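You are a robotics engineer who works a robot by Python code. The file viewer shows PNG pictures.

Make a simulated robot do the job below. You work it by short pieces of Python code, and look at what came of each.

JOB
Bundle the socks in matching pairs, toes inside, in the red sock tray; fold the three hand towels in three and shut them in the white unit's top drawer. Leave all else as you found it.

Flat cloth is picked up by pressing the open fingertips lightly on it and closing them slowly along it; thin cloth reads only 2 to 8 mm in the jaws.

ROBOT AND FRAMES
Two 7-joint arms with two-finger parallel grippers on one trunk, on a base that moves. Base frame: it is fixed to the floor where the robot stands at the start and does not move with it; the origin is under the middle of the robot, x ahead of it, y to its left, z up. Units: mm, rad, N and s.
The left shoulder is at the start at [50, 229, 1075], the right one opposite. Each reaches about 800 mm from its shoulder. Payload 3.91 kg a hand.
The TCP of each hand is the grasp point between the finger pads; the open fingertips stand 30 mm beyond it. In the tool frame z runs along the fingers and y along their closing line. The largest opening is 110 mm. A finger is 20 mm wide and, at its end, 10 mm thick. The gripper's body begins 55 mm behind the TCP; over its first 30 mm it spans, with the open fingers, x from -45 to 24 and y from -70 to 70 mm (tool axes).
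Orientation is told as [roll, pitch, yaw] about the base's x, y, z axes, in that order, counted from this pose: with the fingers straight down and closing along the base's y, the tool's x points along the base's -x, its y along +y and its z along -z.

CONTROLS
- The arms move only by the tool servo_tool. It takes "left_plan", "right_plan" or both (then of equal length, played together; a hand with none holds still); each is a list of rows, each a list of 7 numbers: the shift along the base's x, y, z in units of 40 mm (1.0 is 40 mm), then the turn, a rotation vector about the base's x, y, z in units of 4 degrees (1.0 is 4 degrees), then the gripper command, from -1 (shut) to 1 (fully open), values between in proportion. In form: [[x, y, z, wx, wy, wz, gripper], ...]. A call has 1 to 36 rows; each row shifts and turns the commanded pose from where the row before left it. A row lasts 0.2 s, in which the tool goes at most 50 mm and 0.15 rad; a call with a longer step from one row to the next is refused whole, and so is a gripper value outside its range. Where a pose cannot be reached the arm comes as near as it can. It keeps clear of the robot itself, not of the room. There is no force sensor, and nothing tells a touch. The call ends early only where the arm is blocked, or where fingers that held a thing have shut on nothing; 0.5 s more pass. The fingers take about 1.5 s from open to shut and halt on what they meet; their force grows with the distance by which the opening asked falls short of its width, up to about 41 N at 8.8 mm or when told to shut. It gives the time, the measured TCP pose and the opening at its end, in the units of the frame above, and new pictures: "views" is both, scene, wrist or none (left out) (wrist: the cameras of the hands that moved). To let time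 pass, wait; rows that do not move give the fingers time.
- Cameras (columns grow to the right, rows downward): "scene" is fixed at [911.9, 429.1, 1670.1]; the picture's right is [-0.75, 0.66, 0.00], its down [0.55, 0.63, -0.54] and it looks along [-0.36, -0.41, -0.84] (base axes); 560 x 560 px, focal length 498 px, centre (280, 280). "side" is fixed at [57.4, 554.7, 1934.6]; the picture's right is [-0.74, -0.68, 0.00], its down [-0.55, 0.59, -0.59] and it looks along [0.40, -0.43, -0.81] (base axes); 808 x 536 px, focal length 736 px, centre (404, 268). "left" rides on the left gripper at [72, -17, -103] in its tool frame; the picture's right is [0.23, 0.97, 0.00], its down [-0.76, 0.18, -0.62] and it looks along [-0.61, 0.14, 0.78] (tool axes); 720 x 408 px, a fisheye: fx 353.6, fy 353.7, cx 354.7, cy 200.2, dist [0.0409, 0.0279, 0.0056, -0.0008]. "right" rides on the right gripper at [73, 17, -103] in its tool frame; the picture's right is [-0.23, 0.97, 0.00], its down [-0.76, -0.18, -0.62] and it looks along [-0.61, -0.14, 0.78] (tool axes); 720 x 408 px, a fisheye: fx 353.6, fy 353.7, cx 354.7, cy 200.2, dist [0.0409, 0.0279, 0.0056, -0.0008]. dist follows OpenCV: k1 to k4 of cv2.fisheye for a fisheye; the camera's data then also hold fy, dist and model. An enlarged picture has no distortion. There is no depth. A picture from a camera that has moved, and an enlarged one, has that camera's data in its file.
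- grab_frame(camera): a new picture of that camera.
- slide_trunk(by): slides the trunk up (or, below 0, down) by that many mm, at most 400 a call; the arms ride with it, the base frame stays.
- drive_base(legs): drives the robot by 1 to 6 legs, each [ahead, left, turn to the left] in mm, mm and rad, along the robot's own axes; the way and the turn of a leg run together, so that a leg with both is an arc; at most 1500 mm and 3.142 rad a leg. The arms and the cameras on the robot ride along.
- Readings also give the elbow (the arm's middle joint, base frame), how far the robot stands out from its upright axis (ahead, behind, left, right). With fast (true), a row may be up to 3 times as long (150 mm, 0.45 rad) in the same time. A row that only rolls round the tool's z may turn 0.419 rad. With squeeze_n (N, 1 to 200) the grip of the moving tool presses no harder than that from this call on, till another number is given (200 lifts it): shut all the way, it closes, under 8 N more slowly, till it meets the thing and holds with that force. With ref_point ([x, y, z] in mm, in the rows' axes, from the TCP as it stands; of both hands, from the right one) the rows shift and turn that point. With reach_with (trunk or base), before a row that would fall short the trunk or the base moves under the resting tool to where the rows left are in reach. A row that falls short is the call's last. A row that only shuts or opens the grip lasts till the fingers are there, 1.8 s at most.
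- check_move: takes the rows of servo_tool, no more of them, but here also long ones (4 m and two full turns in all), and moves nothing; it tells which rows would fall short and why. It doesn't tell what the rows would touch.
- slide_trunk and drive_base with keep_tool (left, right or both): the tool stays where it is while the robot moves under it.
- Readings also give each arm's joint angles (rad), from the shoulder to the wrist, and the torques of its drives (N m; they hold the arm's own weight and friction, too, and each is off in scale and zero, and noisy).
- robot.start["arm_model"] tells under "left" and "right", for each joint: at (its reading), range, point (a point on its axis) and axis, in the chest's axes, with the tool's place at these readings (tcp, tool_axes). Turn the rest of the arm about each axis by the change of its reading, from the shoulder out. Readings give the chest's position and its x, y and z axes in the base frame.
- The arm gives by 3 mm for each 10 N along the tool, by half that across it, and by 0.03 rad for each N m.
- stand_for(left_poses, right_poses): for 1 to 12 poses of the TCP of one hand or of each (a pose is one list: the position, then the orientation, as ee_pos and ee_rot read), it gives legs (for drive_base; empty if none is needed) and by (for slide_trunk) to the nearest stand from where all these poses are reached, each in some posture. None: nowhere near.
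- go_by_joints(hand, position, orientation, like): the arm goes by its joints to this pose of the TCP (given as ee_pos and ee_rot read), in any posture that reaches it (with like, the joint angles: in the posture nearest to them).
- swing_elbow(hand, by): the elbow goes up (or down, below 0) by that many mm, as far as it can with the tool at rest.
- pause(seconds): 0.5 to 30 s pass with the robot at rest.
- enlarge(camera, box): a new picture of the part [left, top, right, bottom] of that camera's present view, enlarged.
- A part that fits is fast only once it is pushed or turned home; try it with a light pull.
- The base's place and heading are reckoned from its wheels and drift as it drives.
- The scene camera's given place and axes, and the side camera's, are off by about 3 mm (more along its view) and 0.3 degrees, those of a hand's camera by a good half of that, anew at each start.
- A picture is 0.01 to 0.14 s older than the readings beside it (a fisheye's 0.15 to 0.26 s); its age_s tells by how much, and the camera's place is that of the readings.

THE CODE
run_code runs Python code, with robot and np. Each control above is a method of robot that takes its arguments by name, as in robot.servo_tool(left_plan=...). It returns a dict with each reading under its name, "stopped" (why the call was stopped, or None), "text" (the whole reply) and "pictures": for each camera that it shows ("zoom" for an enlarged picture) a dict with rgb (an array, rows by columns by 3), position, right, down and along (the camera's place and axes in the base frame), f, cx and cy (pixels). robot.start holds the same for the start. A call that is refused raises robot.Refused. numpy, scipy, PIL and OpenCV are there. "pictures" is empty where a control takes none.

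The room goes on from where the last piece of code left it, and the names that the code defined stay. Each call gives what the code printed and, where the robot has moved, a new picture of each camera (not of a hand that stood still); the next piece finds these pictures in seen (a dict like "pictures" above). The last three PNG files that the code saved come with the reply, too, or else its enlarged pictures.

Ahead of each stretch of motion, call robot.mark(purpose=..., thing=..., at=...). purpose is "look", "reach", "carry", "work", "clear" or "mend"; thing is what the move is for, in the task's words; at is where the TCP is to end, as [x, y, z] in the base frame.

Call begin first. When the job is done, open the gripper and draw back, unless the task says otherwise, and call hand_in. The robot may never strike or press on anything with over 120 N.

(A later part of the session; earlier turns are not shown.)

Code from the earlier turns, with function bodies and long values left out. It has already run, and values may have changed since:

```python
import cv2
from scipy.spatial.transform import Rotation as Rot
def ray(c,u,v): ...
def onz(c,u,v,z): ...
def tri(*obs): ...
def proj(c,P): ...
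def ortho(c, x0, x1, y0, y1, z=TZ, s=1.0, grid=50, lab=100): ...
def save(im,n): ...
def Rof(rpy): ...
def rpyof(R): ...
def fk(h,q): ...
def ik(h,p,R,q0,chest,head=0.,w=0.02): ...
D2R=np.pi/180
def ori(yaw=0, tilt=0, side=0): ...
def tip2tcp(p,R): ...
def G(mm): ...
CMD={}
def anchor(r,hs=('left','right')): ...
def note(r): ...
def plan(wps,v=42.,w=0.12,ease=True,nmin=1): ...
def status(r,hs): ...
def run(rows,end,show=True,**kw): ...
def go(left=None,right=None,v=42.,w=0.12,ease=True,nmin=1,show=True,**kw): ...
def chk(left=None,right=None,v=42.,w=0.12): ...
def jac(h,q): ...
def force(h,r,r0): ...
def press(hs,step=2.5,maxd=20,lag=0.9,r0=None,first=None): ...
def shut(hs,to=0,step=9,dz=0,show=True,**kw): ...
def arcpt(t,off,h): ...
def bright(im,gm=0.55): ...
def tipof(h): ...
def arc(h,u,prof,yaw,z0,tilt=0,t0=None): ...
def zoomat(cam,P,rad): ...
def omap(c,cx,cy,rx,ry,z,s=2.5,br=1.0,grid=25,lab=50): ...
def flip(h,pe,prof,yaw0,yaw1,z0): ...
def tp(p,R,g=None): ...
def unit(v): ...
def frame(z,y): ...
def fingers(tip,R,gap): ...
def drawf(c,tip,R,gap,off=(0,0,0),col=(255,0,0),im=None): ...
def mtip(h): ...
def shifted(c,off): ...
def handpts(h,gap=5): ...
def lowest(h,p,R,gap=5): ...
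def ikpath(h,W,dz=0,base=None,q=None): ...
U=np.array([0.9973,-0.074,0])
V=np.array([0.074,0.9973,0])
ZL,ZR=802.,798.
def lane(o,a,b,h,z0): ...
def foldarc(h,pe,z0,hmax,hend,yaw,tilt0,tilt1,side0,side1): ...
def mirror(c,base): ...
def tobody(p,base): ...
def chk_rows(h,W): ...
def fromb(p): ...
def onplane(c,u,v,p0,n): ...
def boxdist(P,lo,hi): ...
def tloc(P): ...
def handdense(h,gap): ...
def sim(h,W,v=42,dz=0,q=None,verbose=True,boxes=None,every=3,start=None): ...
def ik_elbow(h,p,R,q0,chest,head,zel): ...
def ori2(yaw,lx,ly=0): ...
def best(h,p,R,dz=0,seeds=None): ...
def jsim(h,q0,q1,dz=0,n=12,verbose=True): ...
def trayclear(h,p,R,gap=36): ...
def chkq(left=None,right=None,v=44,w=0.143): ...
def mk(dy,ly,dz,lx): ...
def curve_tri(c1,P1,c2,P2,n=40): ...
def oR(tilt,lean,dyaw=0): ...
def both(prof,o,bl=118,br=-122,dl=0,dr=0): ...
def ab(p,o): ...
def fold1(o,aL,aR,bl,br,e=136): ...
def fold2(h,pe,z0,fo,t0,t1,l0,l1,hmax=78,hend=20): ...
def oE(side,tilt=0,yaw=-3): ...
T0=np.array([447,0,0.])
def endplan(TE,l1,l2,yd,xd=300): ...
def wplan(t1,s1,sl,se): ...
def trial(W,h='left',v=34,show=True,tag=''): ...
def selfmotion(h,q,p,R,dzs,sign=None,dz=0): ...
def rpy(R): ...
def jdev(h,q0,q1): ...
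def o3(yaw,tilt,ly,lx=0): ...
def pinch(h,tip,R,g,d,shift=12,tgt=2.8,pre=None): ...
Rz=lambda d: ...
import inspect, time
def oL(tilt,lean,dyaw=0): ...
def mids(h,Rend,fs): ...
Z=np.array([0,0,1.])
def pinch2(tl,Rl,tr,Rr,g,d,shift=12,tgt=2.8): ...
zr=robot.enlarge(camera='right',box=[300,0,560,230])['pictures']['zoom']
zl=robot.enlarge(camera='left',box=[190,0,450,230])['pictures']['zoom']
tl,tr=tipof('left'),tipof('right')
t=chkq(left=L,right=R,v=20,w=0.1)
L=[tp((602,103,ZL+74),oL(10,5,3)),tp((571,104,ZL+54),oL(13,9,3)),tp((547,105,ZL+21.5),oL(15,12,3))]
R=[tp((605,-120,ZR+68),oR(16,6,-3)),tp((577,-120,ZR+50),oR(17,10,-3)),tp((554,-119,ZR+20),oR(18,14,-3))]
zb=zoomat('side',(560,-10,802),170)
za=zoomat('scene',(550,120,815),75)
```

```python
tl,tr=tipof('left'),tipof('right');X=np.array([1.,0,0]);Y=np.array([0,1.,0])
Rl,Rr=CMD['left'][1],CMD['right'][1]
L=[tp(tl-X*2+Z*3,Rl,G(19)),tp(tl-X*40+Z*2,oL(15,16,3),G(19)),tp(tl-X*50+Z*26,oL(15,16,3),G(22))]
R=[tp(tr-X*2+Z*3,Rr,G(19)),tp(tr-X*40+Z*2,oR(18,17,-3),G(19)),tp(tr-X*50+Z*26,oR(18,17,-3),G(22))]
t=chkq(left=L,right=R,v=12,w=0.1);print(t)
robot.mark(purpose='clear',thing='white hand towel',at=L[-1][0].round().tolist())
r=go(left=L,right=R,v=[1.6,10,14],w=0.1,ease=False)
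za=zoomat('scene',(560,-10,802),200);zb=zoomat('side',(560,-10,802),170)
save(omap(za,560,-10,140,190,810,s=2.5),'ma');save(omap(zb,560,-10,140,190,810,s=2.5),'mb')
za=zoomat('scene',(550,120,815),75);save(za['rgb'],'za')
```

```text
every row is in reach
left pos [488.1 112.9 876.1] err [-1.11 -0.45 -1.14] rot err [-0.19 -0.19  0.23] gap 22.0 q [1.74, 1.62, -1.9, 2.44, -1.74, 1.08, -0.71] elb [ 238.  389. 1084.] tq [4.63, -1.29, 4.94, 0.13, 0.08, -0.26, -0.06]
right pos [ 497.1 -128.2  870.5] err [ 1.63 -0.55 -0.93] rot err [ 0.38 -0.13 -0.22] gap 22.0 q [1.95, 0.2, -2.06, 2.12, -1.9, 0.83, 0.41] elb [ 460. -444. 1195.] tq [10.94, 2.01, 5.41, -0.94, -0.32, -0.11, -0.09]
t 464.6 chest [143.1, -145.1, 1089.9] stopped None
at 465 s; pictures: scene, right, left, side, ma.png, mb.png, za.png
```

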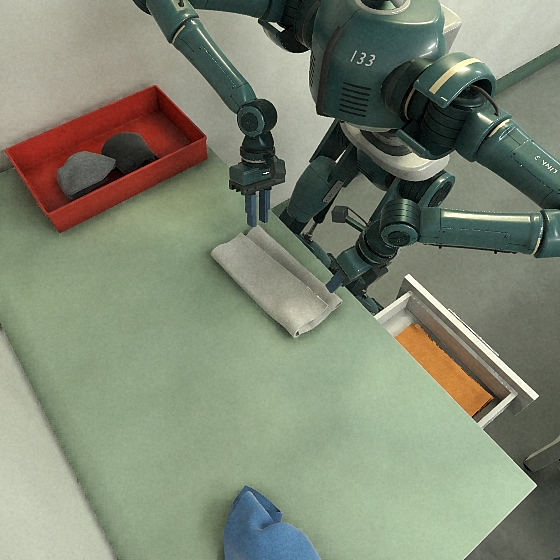

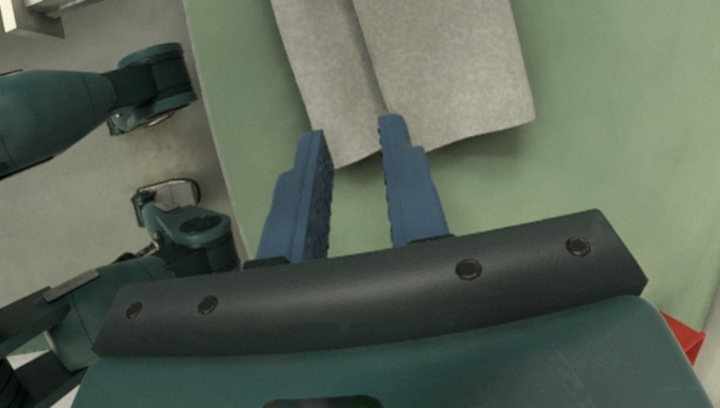

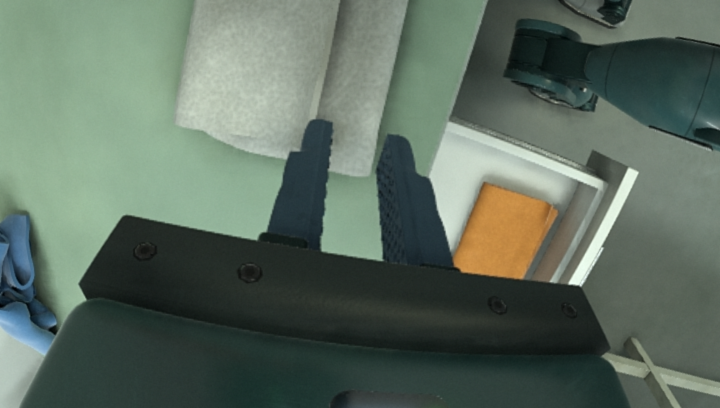

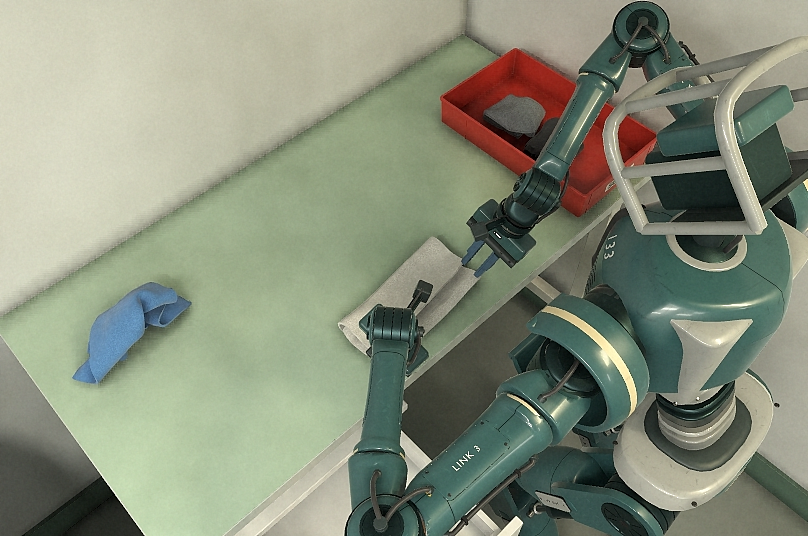

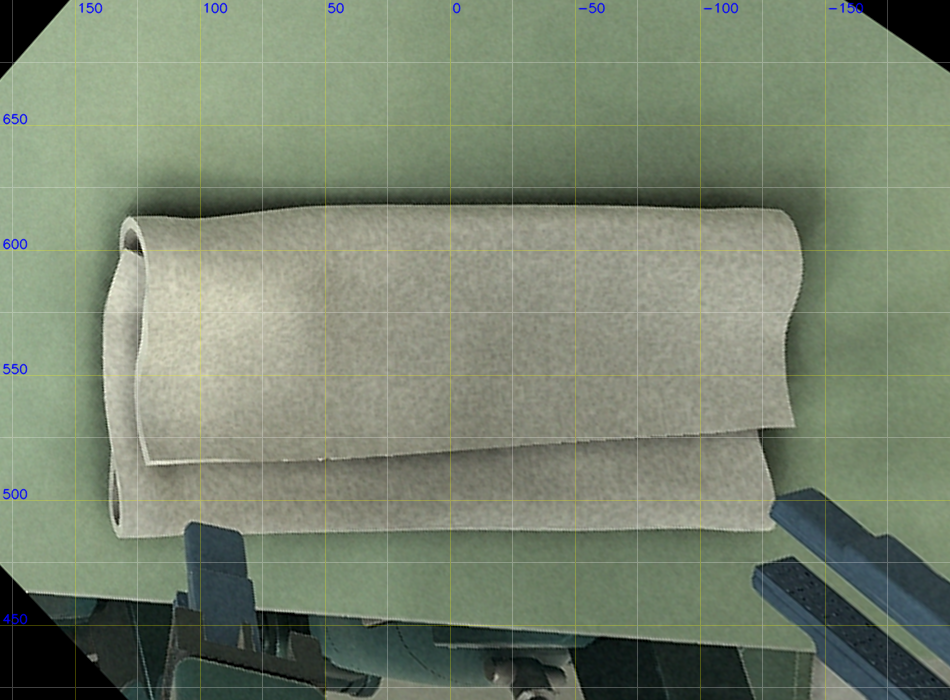

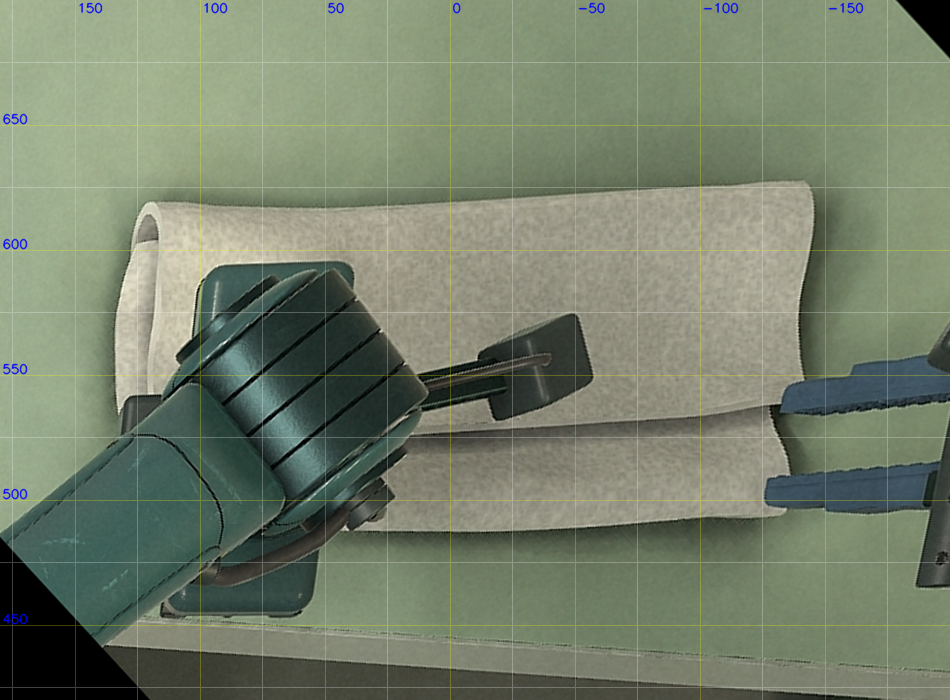

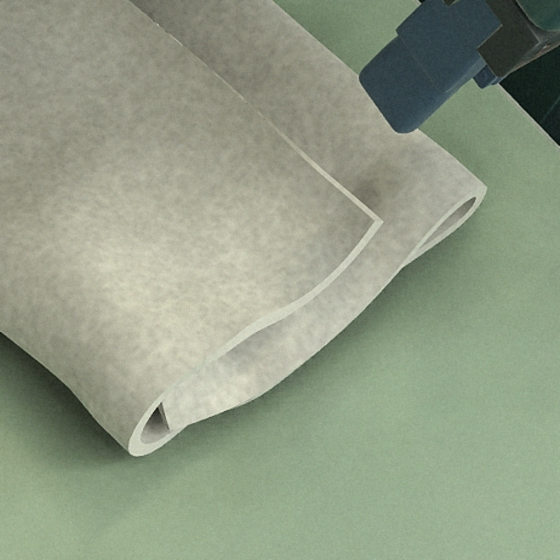

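```python
print(tloc(np.array([[320,142,500],[320,470,500],[440,130,500],[440,452,500],[224,150,500],[241,470,500],[497,130,600],[515,450,600],[365,300,500]])))
zs=zoomat('scene',(370,300,520),260);save(omap(zs,370,300,190,210,500,s=2.2),'ma')
zl=robot.enlarge(camera='left',box=[420,90,680,330])['pictures']['zoom'];save(zl['rgb'],'zl')
```

```text
[[-137.17  132.22  500.  ]
 [-161.44  459.33  500.  ]
 [ -16.6   129.13  500.  ]
 [ -40.43  450.26  500.  ]
 [-233.5   133.09  500.  ]
 [-240.22  453.49  500.  ]
 [  40.24  133.35  600.  ]
 [  34.52  453.82  600.  ]
 [-103.98  293.12  500.  ]]
at 465 s; pictures: ma.png, zl.png
```

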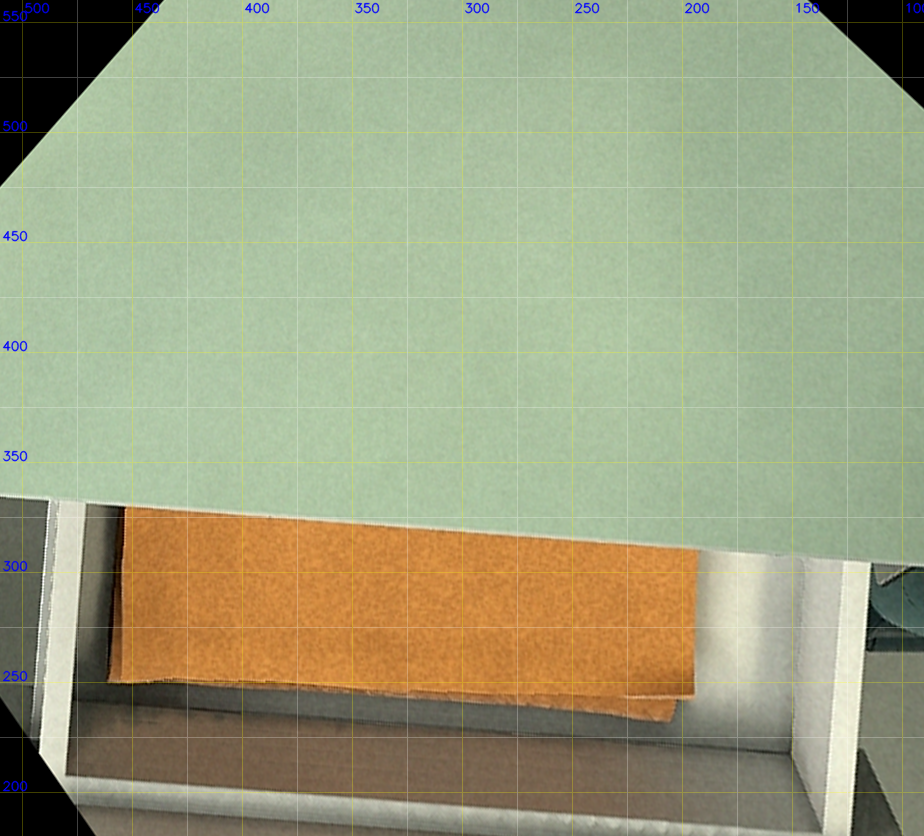

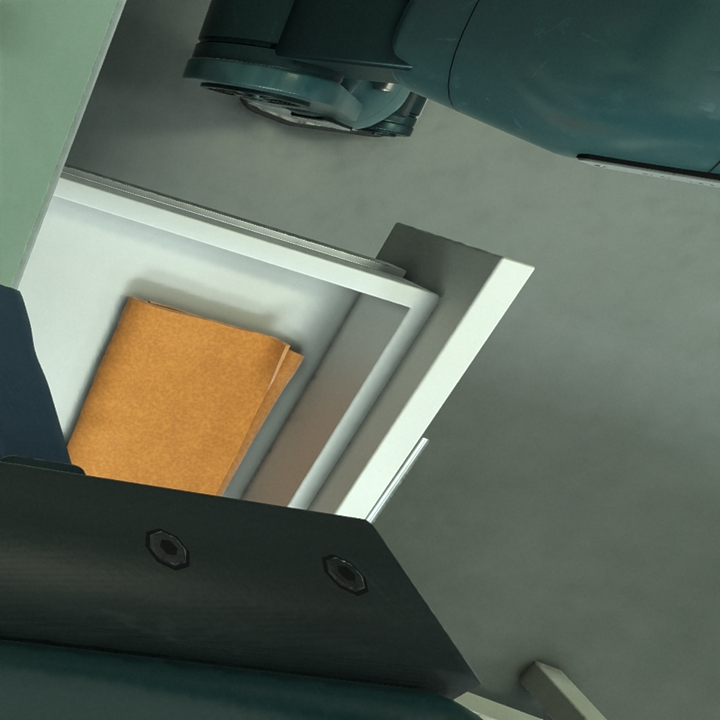

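```python
BX={'table':([0,-660,773],[600,620,803]),'utop':([36,72,583],[560,505,612]),'wL':([-250,455,480],[300,470,551]),'wR':([-250,116,480],[300,131,551]),'front':([-275,95,470],[-237,490,582])}
def W_(u,v,z): return T0*[1,1,0]+U*u+V*v+Z*z if len(np.shape(T0)) else None
print(T0, W_(-40,300,500), tloc(W_(-40,300,500)))
def oC(yaw,lx,ly): return Rot.from_rotvec(-V*lx*D2R).as_matrix()@Rot.from_rotvec(U*ly*D2R).as_matrix()@ori(yaw)
print(oC(-4.2,20,-20)[:,2])
def carry(yaw,lx,uc,dz=0,p0=(556,112)):
    y0=yaw+4.2
    W=[tp((p0[0],p0[1],ZL+6),oC(y0,lx,-10)),tp((p0[0],88,875),oC(y0,lx,-20)),tp((552,72,975),oC(y0,lx,-28)),tp((535,95,1048),oC(yaw,lx,-30)),
       tp((470,150,1054),oC(yaw,lx,-33)),tp(W_(-78,192,1030),oC(yaw,lx,-33)),tp(W_(-88,202,930),oC(yaw,lx,-30)),tp(W_(-82,196,790),oC(yaw,lx,-28)),
       tp(W_(-62,190,762),oC(yaw,lx,-26)),tp(W_(uc,180,738+dz),oC(yaw,lx,-25)),tp(W_(uc,213,704+dz),oC(yaw,lx,-24)),tp(W_(uc,278,642+dz),oC(yaw,lx,-22)),tp(W_(uc,343,580+dz),oC(yaw,lx,-20)),tp(W_(uc,387,545+dz),oC(yaw,lx,-19)),tp(W_(uc,399,520+dz),oC(yaw,lx,-18))]
    return W
for yaw,mid in((-184.2,-228),(-364.2,-318)):
    W=[tp((530,110,880),oC(mid,15,-10))]+carry(yaw,18,-40)
    print(yaw);sim('left',W,v=34,every=4,boxes=BX)
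```

```text
[447.   0.   0.] [429.31 302.15 500.  ] [-40.   300.02 500.  ]
[ 0.3  -0.36 -0.88]
-184.2
4 [515.95 107.73 875.12] [1.8, 1.55, -1.84, 2.39, -1.67, 1.19, -0.29] 0.0 [ 262.42  385.64 1090.9 ] {'table': 66, 'utop': 257, 'wL': 459, 'wR': 318, 'front': 398}
8 [534.26 110.25 876.53] [1.8, 1.47, -1.83, 2.32, -1.66, 1.22, 0.19] 0.0 [ 284.3   381.07 1096.38] {'table': 70, 'utop': 261, 'wL': 452, 'wR': 322, 'front': 415}
12 [551.64 111.6  822.87] [1.68, 1.43, -1.92, 2.26, -1.83, 1.05, 0.69] 0.0 [ 297.69  377.56 1090.01] {'table': 14, 'utop': 205, 'wL': 411, 'wR': 266, 'front': 400}
16 [556.03  88.6  872.62] [1.74, 1.46, -1.83, 2.24, -1.57, 1.03, 0.79] 0.0 [ 287.23  380.38 1093.92] {'table': 60, 'utop': 251, 'wL': 449, 'wR': 312, 'front': 429}
20 [ 547.41   77.6  1013.21] [1.97, 1.47, -1.61, 2.16, -1.14, 1.29, 0.69] 0.0 [ 282.48  380.93 1109.53] {'table': 197, 'utop': 388, 'wL': 507, 'wR': 450, 'front': 451}
24 [ 466.4   152.39 1053.94] [2.1, 1.79, -1.48, 2.18, -0.92, 1.59, 0.48] 0.0 [ 191.94  388.54 1067.01] {'table': 237, 'utop': 429, 'wL': 466, 'wR': 474, 'front': 427}
28 [ 377.97  203.03 1001.22] [2.14, 2.21, -1.49, 2.3, -0.92, 1.79, 0.26] 0.0 [  88.84  350.64 1000.4 ] {'table': 204, 'utop': 396, 'wL': 429, 'wR': 441, 'front': 374}
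32 [375.55 206.35 854.97] [2.1, 2.47, -1.96, 2.36, -1.36, 1.55, -0.08] 0.0 [ 32.64 301.95 966.63] {'table': 87, 'utop': 261, 'wL': 362, 'wR': 304, 'front': 297}
36 [420.31 182.48 738.67] [2.26, 2.41, -2.5, 2.24, -1.77, 1.27, -0.06] 0.0 [ 66.55 306.73 935.05] {'table': 32, 'utop': 137, 'wL': 281, 'wR': 189, 'front': 234}
40 [427.58 278.93 643.23] [2.49, 2.54, -2.54, 1.78, -1.84, 1.33, -0.49] 3.6 [ 87.21 275.47 883.13] {'table': 0, 'utop': 69, 'wL': 152, 'wR': 159, 'front': 169}
44 [435.22 381.69 553.06] [2.83, 2.54, -2.54, 1.14, -1.97, 1.34, -0.94] 0.4 [165.14 269.38 848.46] {'table': 41, 'utop': 71, 'wL': 43, 'wR': 228, 'front': 133}
46 [436.63 400.88 520.  ] [2.94, 2.54, -2.54, 0.93, -2.01, 1.27, -1.08] 3.5 [191.08 267.35 843.41] {'table': 63, 'utop': 42, 'wL': 14, 'wR': 234, 'front': 124}
worst {'table': 0, 'utop': 42, 'wL': 14, 'wR': 157, 'front': 124} err 12.2 elbow ymin 267
-364.2
4 [513.65 107.36 875.47] [1.8, 1.55, -1.84, 2.39, -1.64, 1.2, -1.09] 0.0 [ 262.23  385.67 1090.94] {'table': 65, 'utop': 256, 'wL': 455, 'wR': 317, 'front': 397}
8 [532.11 110.19 878.98] [1.81, 1.47, -1.83, 2.33, -1.65, 1.24, -1.53] 0.0 [ 283.81  381.18 1096.75] {'table': 69, 'utop': 260, 'wL': 452, 'wR': 321, 'front': 412}
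12 [551.59 111.84 822.84] [1.7, 1.42, -1.93, 2.26, -1.84, 1.05, -1.98] 0.0 [ 299.02  377.16 1090.86] {'table': 12, 'utop': 203, 'wL': 413, 'wR': 265, 'front': 393}
16 [555.96  87.15 878.94] [1.78, 1.46, -1.85, 2.24, -1.55, 1.04, -2.36] 0.0 [ 286.45  380.55 1095.43] {'table': 66, 'utop': 257, 'wL': 458, 'wR': 318, 'front': 434}
20 [ 546.23   79.37 1019.48] [2.01, 1.47, -1.63, 2.15, -1.12, 1.31, -2.46] 0.0 [ 281.48  381.08 1110.87] {'table': 204, 'utop': 395, 'wL': 509, 'wR': 456, 'front': 451}
24 [ 462.34  154.96 1053.75] [2.13, 1.81, -1.5, 2.18, -0.91, 1.6, -2.66] 0.0 [ 189.13  388.02 1062.92] {'table': 237, 'utop': 429, 'wL': 463, 'wR': 473, 'front': 423}
28 [377.55 203.51 997.28] [2.17, 2.22, -1.51, 2.31, -0.94, 1.8, -2.88] 0.0 [ 89.44 348.99 994.78] {'table': 200, 'utop': 393, 'wL': 424, 'wR': 436, 'front': 369}
32 [375.66 206.21 852.04] [2.48, 2.54, -2.06, 2.38, -1.51, 1.92, -2.97] 21.3 [ 83.36 280.91 890.85] {'table': 85, 'utop': 258, 'wL': 359, 'wR': 301, 'front': 269}
36 [420.53 182.52 737.26] [0.75, 1.87, -1.6, 2.28, -1.57, 0.37, -2.97] 6.9 [ 184.8   384.31 1142.85] {'table': 12, 'utop': 136, 'wL': 285, 'wR': 188, 'front': 238}
40 [427.64 279.74 642.45] [-1.1, 2.06, -0.44, 1.78, -2.05, -0.5, -2.29] 0.2 [ 362.11  346.6  1136.39] {'table': 34, 'utop': 69, 'wL': 156, 'wR': 159, 'front': 155}
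44 [435.23 381.86 552.9 ] [0.94, 1.33, -2.33, 1.14, -2.83, -0.59, -1.71] 0.8 [ 296.98  370.96 1026.53] {'table': 50, 'utop': 52, 'wL': 43, 'wR': 229, 'front': 87}
46 [436.63 400.88 520.  ] [0.76, 1.19, -2.27, 0.9, -2.69, -0.68, -1.76] 0.0 [311.64 354.66 987.35] {'table': 58, 'utop': 52, 'wL': 14, 'wR': 235, 'front': 72}
worst {'table': 0, 'utop': 51, 'wL': 14, 'wR': 157, 'front': 72} err 37.9 elbow ymin 281
at 465 s; pictures: none, as the robot has not moved
```

```python
for yaw,mid in((-184.2,-228),(-364.2,-318)):
    for lx,uc in((0,-165),(18,-40),(28,-40)):
        Wc=carry(yaw,lx,uc) if uc>-100 else None
        if Wc is None:
            y0=yaw+4.2
            Wc=[tp((556,112,ZL+6),oC(y0,0,-10)),tp((556,88,875),oC(y0,0,-20)),tp((552,72,975),oC(y0,0,-28)),tp((535,95,1048),oC(yaw,0,-30)),tp((470,150,1054),oC(yaw,0,-35)),tp((375,205,1040),oC(yaw,0,-35)),tp((312,222,950),oC(yaw,0,-32)),tp((296,212,790),oC(yaw,0,-28))]+[tp(p,oC(yaw,0,l)) for p,l in(((302,205,765),-26),((302,191,750),-26),((304,226,716),-24),((308,291,654),-22),((312,356,592),-20),((315,399,557),-19),((316,411,532),-18))]
        W=[tp((530,110,880),oC(mid,15,-10))]+Wc
        print(yaw,lx,uc,chkq(left=W,v=48,w=0.143)[:420]);print()
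```

```text
-184.2 0 -165 every row is in reach

-184.2 18 -40 every row is in reach

-184.2 28 -40 every row is in reach

-364.2 0 -165 left hand would fall short: row 15, 16, 17, 18, 19, 20, 21 (row 15: joint 6, 7 at its end (1 is at the shoulder); short by 38.0 mm and 0.017 rad; another posture of the arm reaches the last pose; with reach_with the robot looks for a place from which the rows are in reach)

-364.2 18 -40 left hand would fall short: row 14, 15, 16, 17, 18, 19, 20, 21 (row 14: joint 2, 6, 7 at its end (1 is at the shoulder); short by 4.0 mm and 0.0 rad; another posture of the arm reaches the last pose; with reach_with the robot looks for a place from which the rows are in reach)

-364.2 28 -40 left hand would fall short: row 14, 15, 16, 17, 18, 19, 20, 21 (row 14: joint 2, 6, 7 at its end (1 is at the shoulder); short by 41.0 mm and 0.017 rad; another posture of the arm reaches the last pose; with reach_with the robot looks for a place from which the rows are in reach)
at 465 s; pictures: scene, side
```

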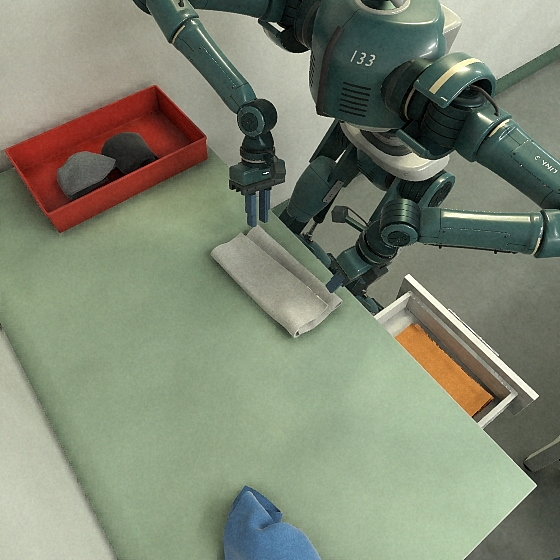

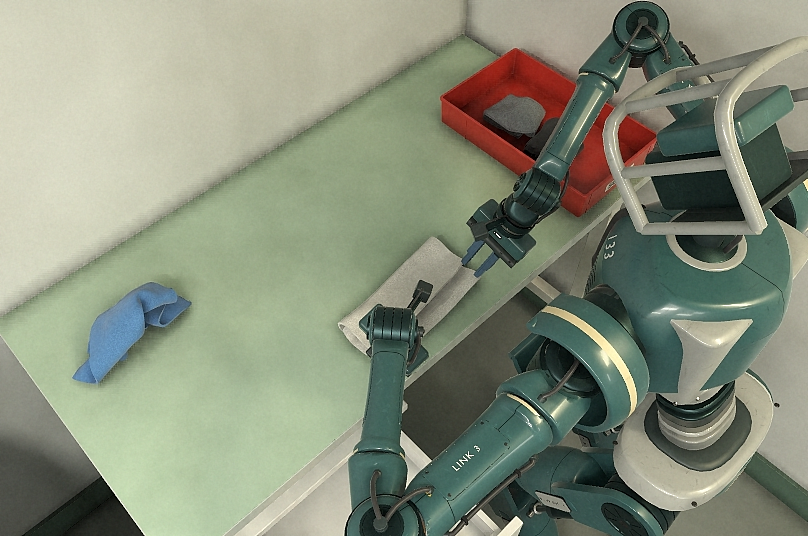

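```python
RP=oC(-180,17,-10)
pP=np.array([557,114,ZL+1.5+4.5+2.0])
W=[tp((522,110,858),oC(-226,16,-12),G(34)),tp(pP+[-5,3,30],RP,G(46))]
q,t=trial(W)
robot.mark(purpose='reach',thing='white hand towel',at=tip2tcp(pP,RP).round().tolist())
r=go(left=W,v=30,w=0.135,views='wrist')
z=robot.enlarge(camera='left',box=[200,0,520,260])['pictures']['zoom'];save(drawf(z,pP,RP,46),'w')
cl=r['pictures']['left']
```

```text
[1.7, 1.4, -1.9, 2.3, -1.8, 1.1, 0.9] worst {'table': 28, 'unit': 241} err 0.0 elbow ymin 379 | every row is in reach
left pos [543.  122.3 867.5] err [-0.77 -0.53 -0.75] rot err [ 0.34 -0.4  -0.03] gap 46.6 q [1.79, 1.45, -1.97, 2.27, -1.78, 1.09, 0.92] elb [ 291.  379. 1094.] tq [6.66, -1.59, 5.39, -0.27, -0.09, -0.31, -0.06]
t 467.8 chest [143.1, -145.1, 1089.7] stopped None
at 468 s; pictures: scene, left, side, w.png
```

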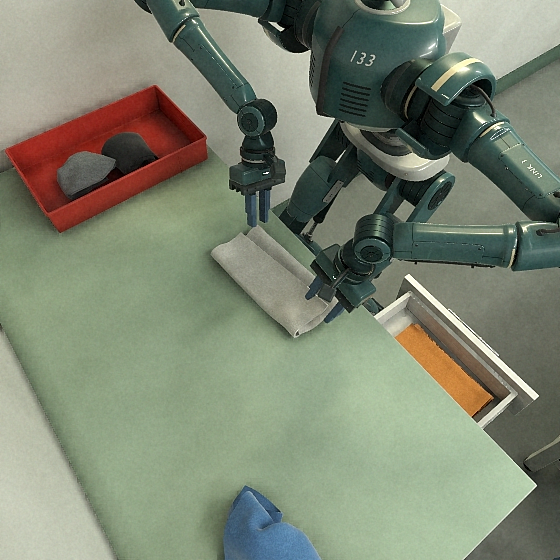

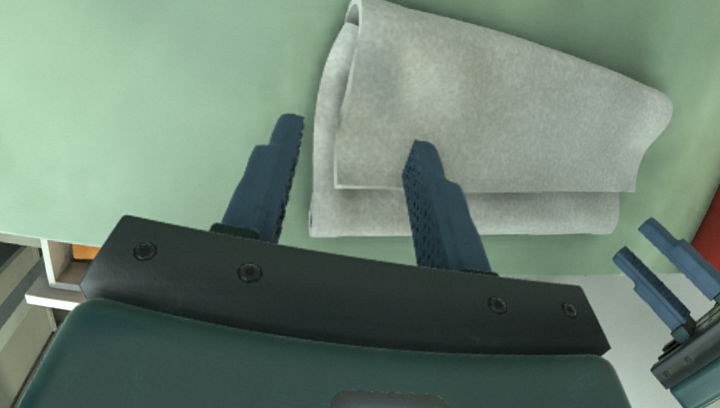

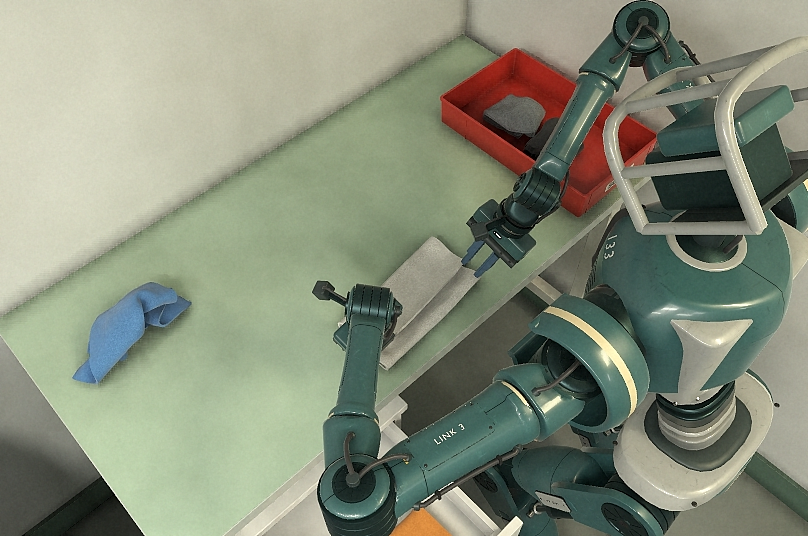

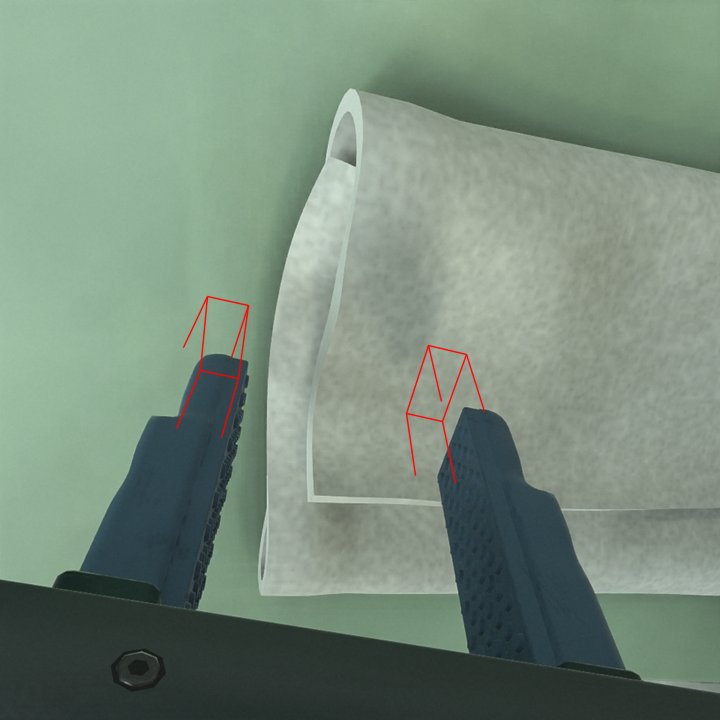

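```python
pP=np.array([558,109.5,808.3])
r=go(left=[tp(pP,RP,G(52))],v=10,views='wrist');im0=r['pictures']['left']['rgb']
e=np.array(r['left_ee_pos'])-CMD['left'][0];dz=float(np.clip(e[2]-2.5,-3,1.5));print(dz)
a=CMD['left'][0].copy()
r=go(left=[(a+[0,-2.5,dz-.3],None,G(46)),(a+[0,-17,dz-1.6],None,G(9)),(None,None,G(0))],v=2.4,ease=False,views='wrist')
z=robot.enlarge(camera='left',box=[230,10,490,250])['pictures']['zoom']['rgb']
save(np.hstack([cv2.resize(im0[0:260,200:520],(886,720)),z]),'z1')
za=zoomat('scene',(550,100,815),90);save(za['rgb'],'za')
```

```text
left pos [548.7 114.8 837.5] err [-1.07 -0.53  0.95] rot err [ 0.45 -0.51 -0.01] gap 52.4 q [1.71, 1.38, -2.0, 2.24, -1.87, 1.0, 0.97] elb [ 309.  374. 1092.] tq [5.99, -1.38, 4.12, -0.14, -0.23, 0.0, 0.06]
t 469.4 chest [142.8, -145.3, 1089.8] stopped None
-1.5531471950666855
left pos [549.1  97.8 837.4] err [-0.67 -0.53  4.  ] rot err [ 0.12 -0.4  -0.16] gap 9.0 q [1.69, 1.33, -1.99, 2.24, -1.89, 1.01, 1.03] elb [ 324.  368. 1093.] tq [4.53, -0.7, 2.12, 0.42, 0.1, 0.29, 0.01]
t 471.4 chest [142.6, -145.3, 1089.8] stopped None
at 471 s; pictures: scene, left, side, z1.png, za.png
```

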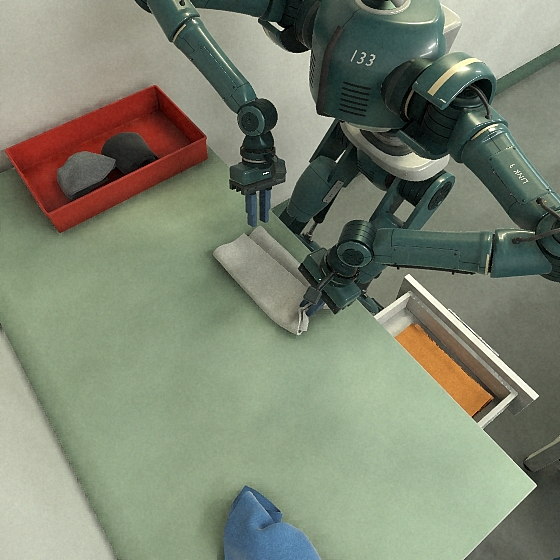

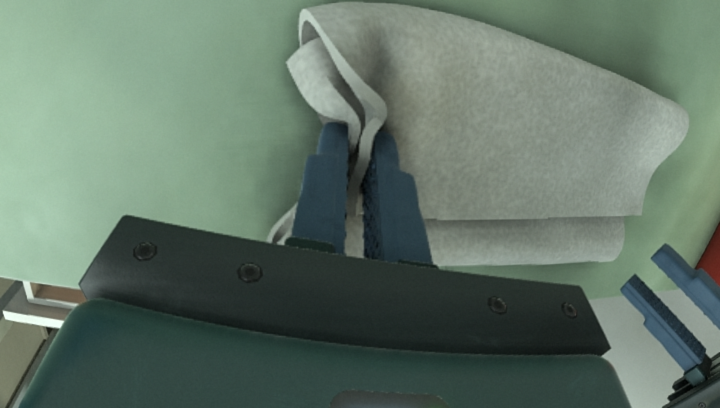

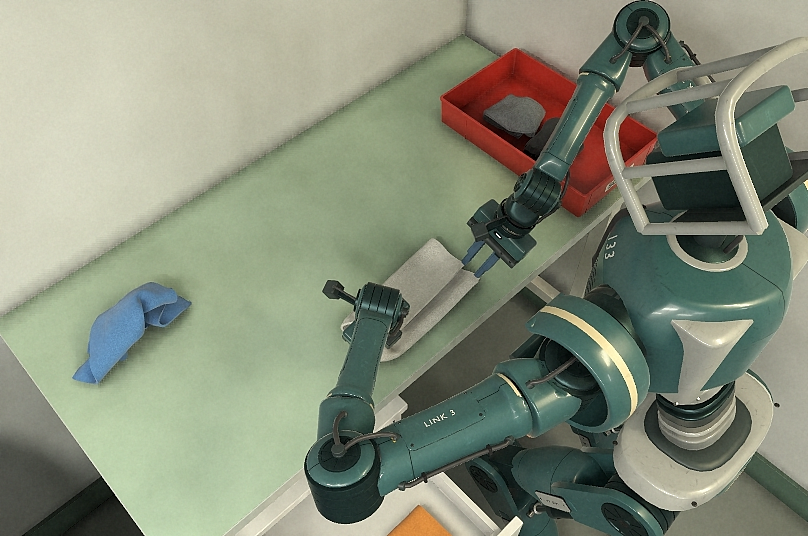

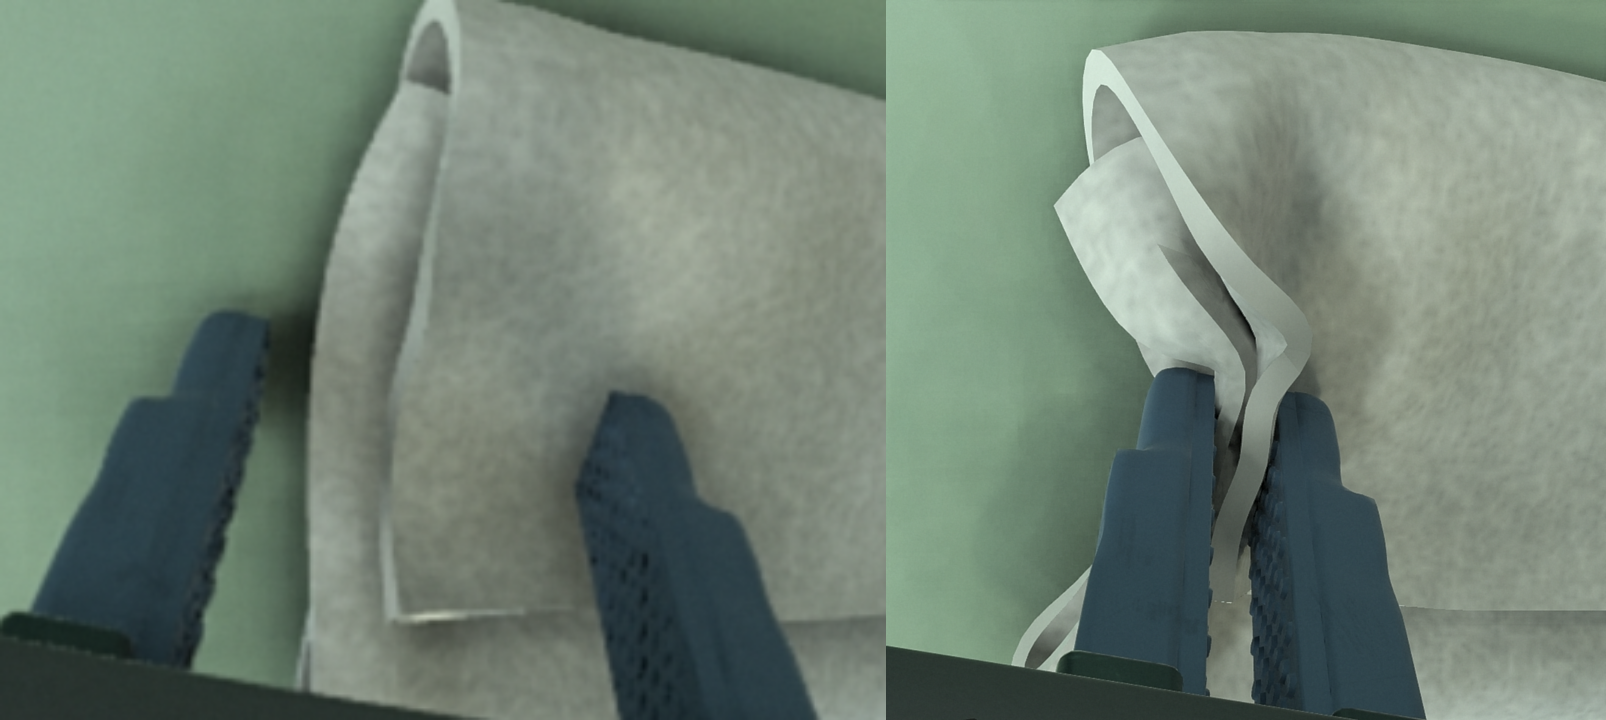

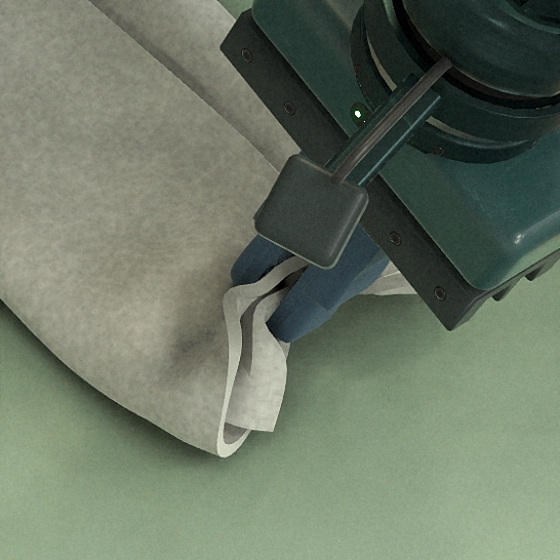

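```python
z=robot.enlarge(camera='left',box=[270,20,410,180])['pictures']['zoom']['rgb'];z2=robot.enlarge(camera='left',box=[250,150,410,280])['pictures']['zoom']['rgb']
save(np.hstack([z,z2]),'z1')
za=zoomat('scene',(555,105,815),55);save(za['rgb'],'za')
zr=robot.grab_frame(camera='right')['pictures']['right'];uv=proj(zr,np.array([555,100,815.]));print(uv)
save(zr['rgb'],'zr')
```

```text
[ 333.13 -257.55]
at 471 s; pictures: z1.png, za.png, zr.png
```

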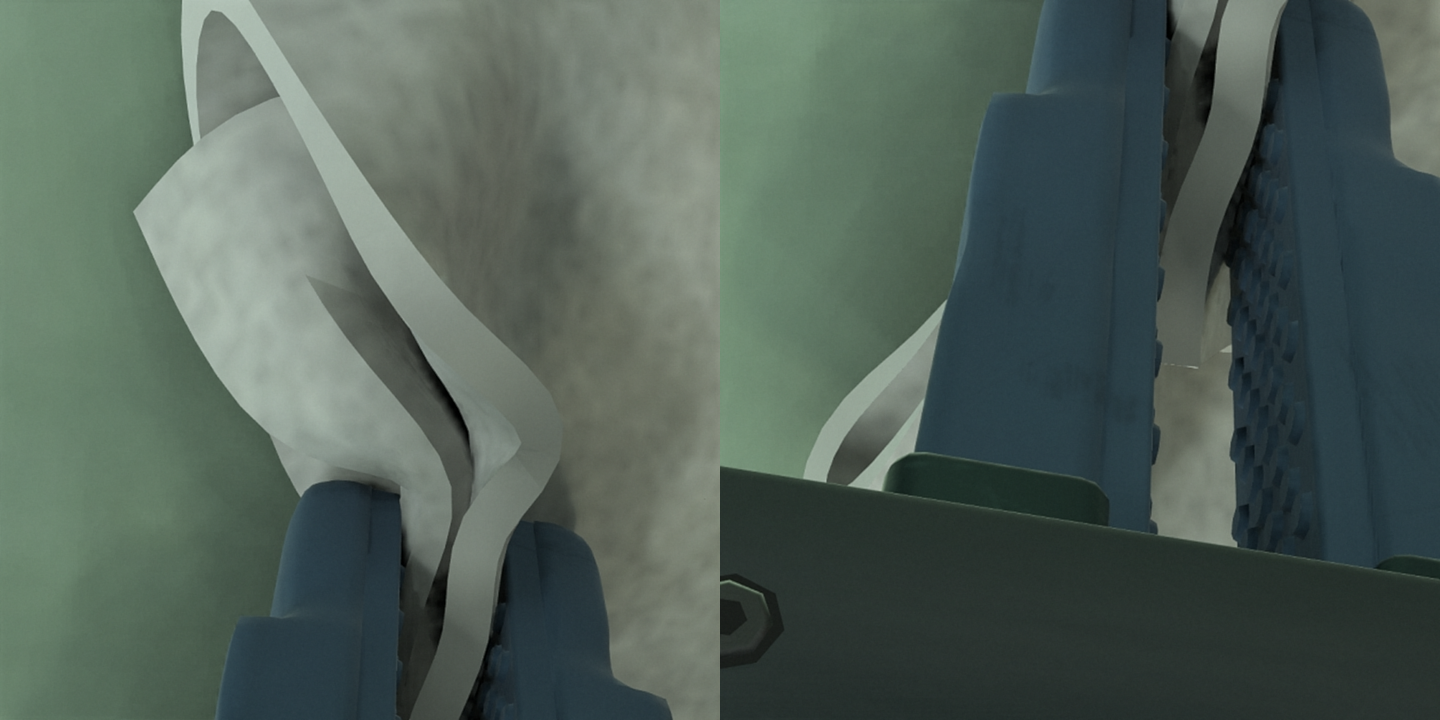

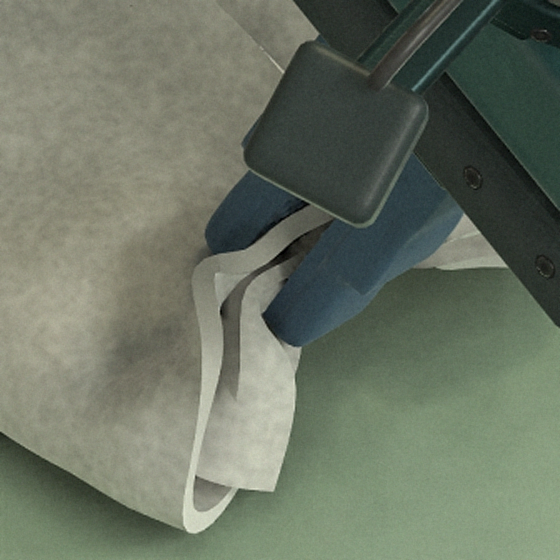

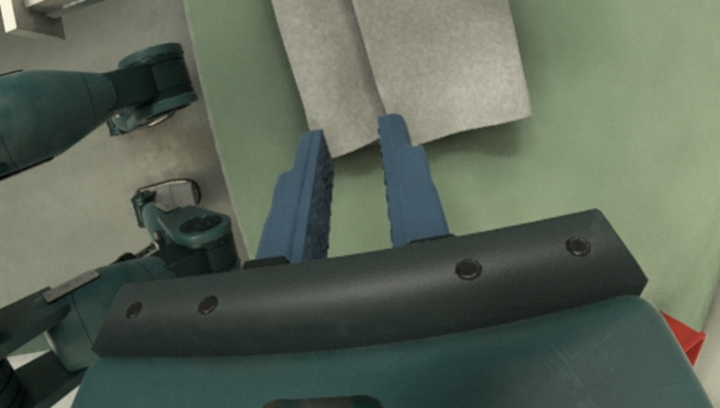

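```python
yaw=-184.2
W=[tp((558,82,872),oC(-180,17,-19)),tp((554,68,972),oC(-180,18,-27)),tp((537,92,1046),oC(-182,19,-30)),tp((470,150,1054),oC(yaw,20,-32)),tp(W_(-80,192,1030),oC(yaw,22,-32)),tp(W_(-92,202,930),oC(yaw,24,-30)),tp(W_(-86,198,800),oC(yaw,26,-28))]
W2=[tp(W_(-66,192,764),oC(yaw,27,-26)),tp(W_(-42,180,734),oC(yaw,28,-25)),tp(W_(-42,213,700),oC(yaw,30,-24)),tp(W_(-46,278,638),oC(yaw,32,-22)),tp(W_(-44,343,576),oC(yaw,30,-20)),tp(W_(-42,384,543),oC(yaw,26,-19)),tp(W_(-42,396,521),oC(yaw,22,-18))]
sim('left',W+W2,v=24,every=3,boxes=BX)
t=chkq(left=W+W2,v=40);print(t)
```

```text
3 [558.12  83.7  861.35] [1.78, 1.41, -1.9, 2.24, -1.62, 1.03, 0.86] 0.0 [ 301.79  375.87 1097.72] {'table': 53, 'utop': 244, 'wL': 448, 'wR': 305, 'front': 425}
6 [556.32  72.   933.6 ] [1.9, 1.44, -1.79, 2.22, -1.37, 1.13, 0.77] 0.0 [ 291.44  378.6  1104.83] {'table': 124, 'utop': 315, 'wL': 501, 'wR': 377, 'front': 451}
9 [ 549.67   73.34 1008.65] [2.02, 1.45, -1.67, 2.17, -1.16, 1.27, 0.72] 0.0 [ 285.09  379.79 1112.21] {'table': 198, 'utop': 389, 'wL': 510, 'wR': 451, 'front': 451}
12 [ 524.68  105.13 1049.44] [2.1, 1.56, -1.59, 2.14, -1.04, 1.41, 0.62] 0.0 [ 254.25  386.43 1100.92] {'table': 238, 'utop': 429, 'wL': 498, 'wR': 483, 'front': 451}
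15 [ 465.65  152.87 1053.93] [2.16, 1.81, -1.52, 2.2, -0.94, 1.58, 0.48] 0.0 [ 189.07  387.65 1060.6 ] {'table': 243, 'utop': 435, 'wL': 460, 'wR': 472, 'front': 421}
18 [ 395.88  189.52 1039.9 ] [2.21, 2.09, -1.44, 2.28, -0.87, 1.77, 0.37] 0.0 [ 122.02  366.17 1010.38] {'table': 240, 'utop': 433, 'wL': 426, 'wR': 446, 'front': 377}
21 [374.09 203.95 996.24] [2.23, 2.29, -1.51, 2.34, -0.96, 1.8, 0.21] 0.0 [ 80.59 337.3  975.71] {'table': 207, 'utop': 398, 'wL': 412, 'wR': 421, 'front': 352}
24 [370.34 208.29 917.27] [2.23, 2.5, -1.75, 2.39, -1.2, 1.72, -0.03] 0.0 [ 41.05 293.97 942.5 ] {'table': 140, 'utop': 326, 'wL': 412, 'wR': 366, 'front': 333}
27 [372.68 206.53 844.97] [1.93, 2.54, -1.95, 2.38, -1.33, 1.33, -0.27] 0.0 [  0.31 287.92 995.94] {'table': 89, 'utop': 259, 'wL': 347, 'wR': 296, 'front': 291}
30 [385.57 200.26 778.17] [1.96, 2.52, -2.23, 2.32, -1.53, 1.13, -0.33] 0.0 [  6.95 289.8  986.03] {'table': 65, 'utop': 195, 'wL': 293, 'wR': 231, 'front': 238}
33 [419.44 187.48 723.89] [2.11, 2.45, -2.5, 2.22, -1.73, 0.98, -0.28] 0.0 [ 36.3  299.68 957.22] {'table': 43, 'utop': 131, 'wL': 258, 'wR': 176, 'front': 210}
36 [421.23 242.64 673.75] [2.21, 2.51, -2.54, 1.97, -1.65, 0.98, -0.57] 0.0 [ 40.22 284.81 930.84] {'table': 13, 'utop': 94, 'wL': 185, 'wR': 157, 'front': 171}
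39 [422.12 294.44 624.52] [2.37, 2.54, -2.54, 1.67, -1.6, 1.09, -0.81] 10.3 [ 64.11 277.03 900.16] {'table': 22, 'utop': 74, 'wL': 116, 'wR': 167, 'front': 140}
42 [428.6  346.34 575.12] [2.63, 2.54, -2.54, 1.29, -1.66, 1.24, -1.03] 15.8 [117.12 272.89 865.58] {'table': 41, 'utop': 70, 'wL': 53, 'wR': 199, 'front': 119}
45 [434.12 393.89 530.22] [2.86, 2.54, -2.54, 0.98, -1.88, 1.24, -1.13] 1.2 [172.88 268.53 846.44] {'table': 62, 'utop': 62, 'wL': 21, 'wR': 228, 'front': 113}
46 [434.42 398.04 521.  ] [2.91, 2.54, -2.54, 0.92, -1.93, 1.25, -1.14] 1.0 [184.64 267.61 844.21] {'table': 71, 'utop': 51, 'wL': 20, 'wR': 230, 'front': 112}
worst {'table': 9, 'utop': 51, 'wL': 20, 'wR': 157, 'front': 112} err 16.5 elbow ymin 268
every row is in reach
at 471 s; pictures: scene, side
```

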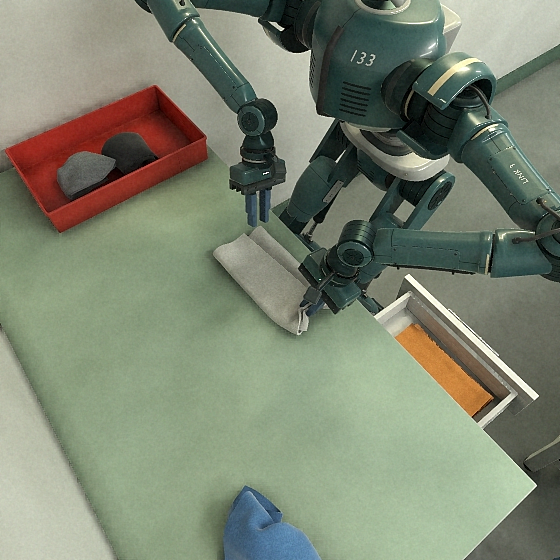

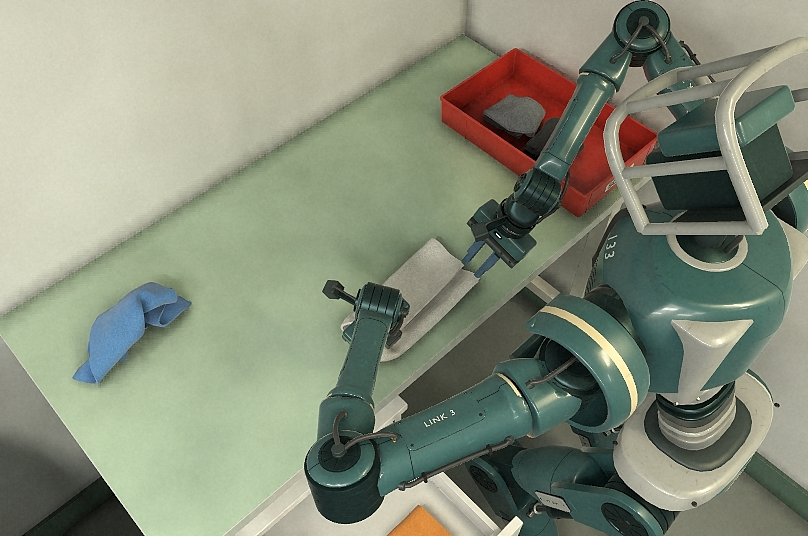

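```python
robot.mark(purpose='carry',thing='white hand towel',at=W2[-1][0].round().tolist())
r=go(left=W,v=[20,24,26,28,28,28,24],w=0.1)
time.sleep(2.5)
za=zoomat('scene',(390,205,720),190);save(za['rgb'],'za')
zb=zoomat('side',(390,205,680),190);save(zb['rgb'],'zb')
```

```text
left pos [364.4 218.8 823. ] err [-0.95  0.07 -0.81] rot err [0.12 0.13 0.15] gap 7.8 q [1.78, 2.47, -2.11, 2.34, -1.39, 1.06, -0.36] elb [   3.  302. 1031.] tq [-2.31, -1.23, 4.57, 2.08, 0.44, -0.18, -0.1]
t 477.6 chest [143.1, -145.1, 1089.7] stopped None
at 479 s; pictures: scene, left, side, za.png, zb.png
```

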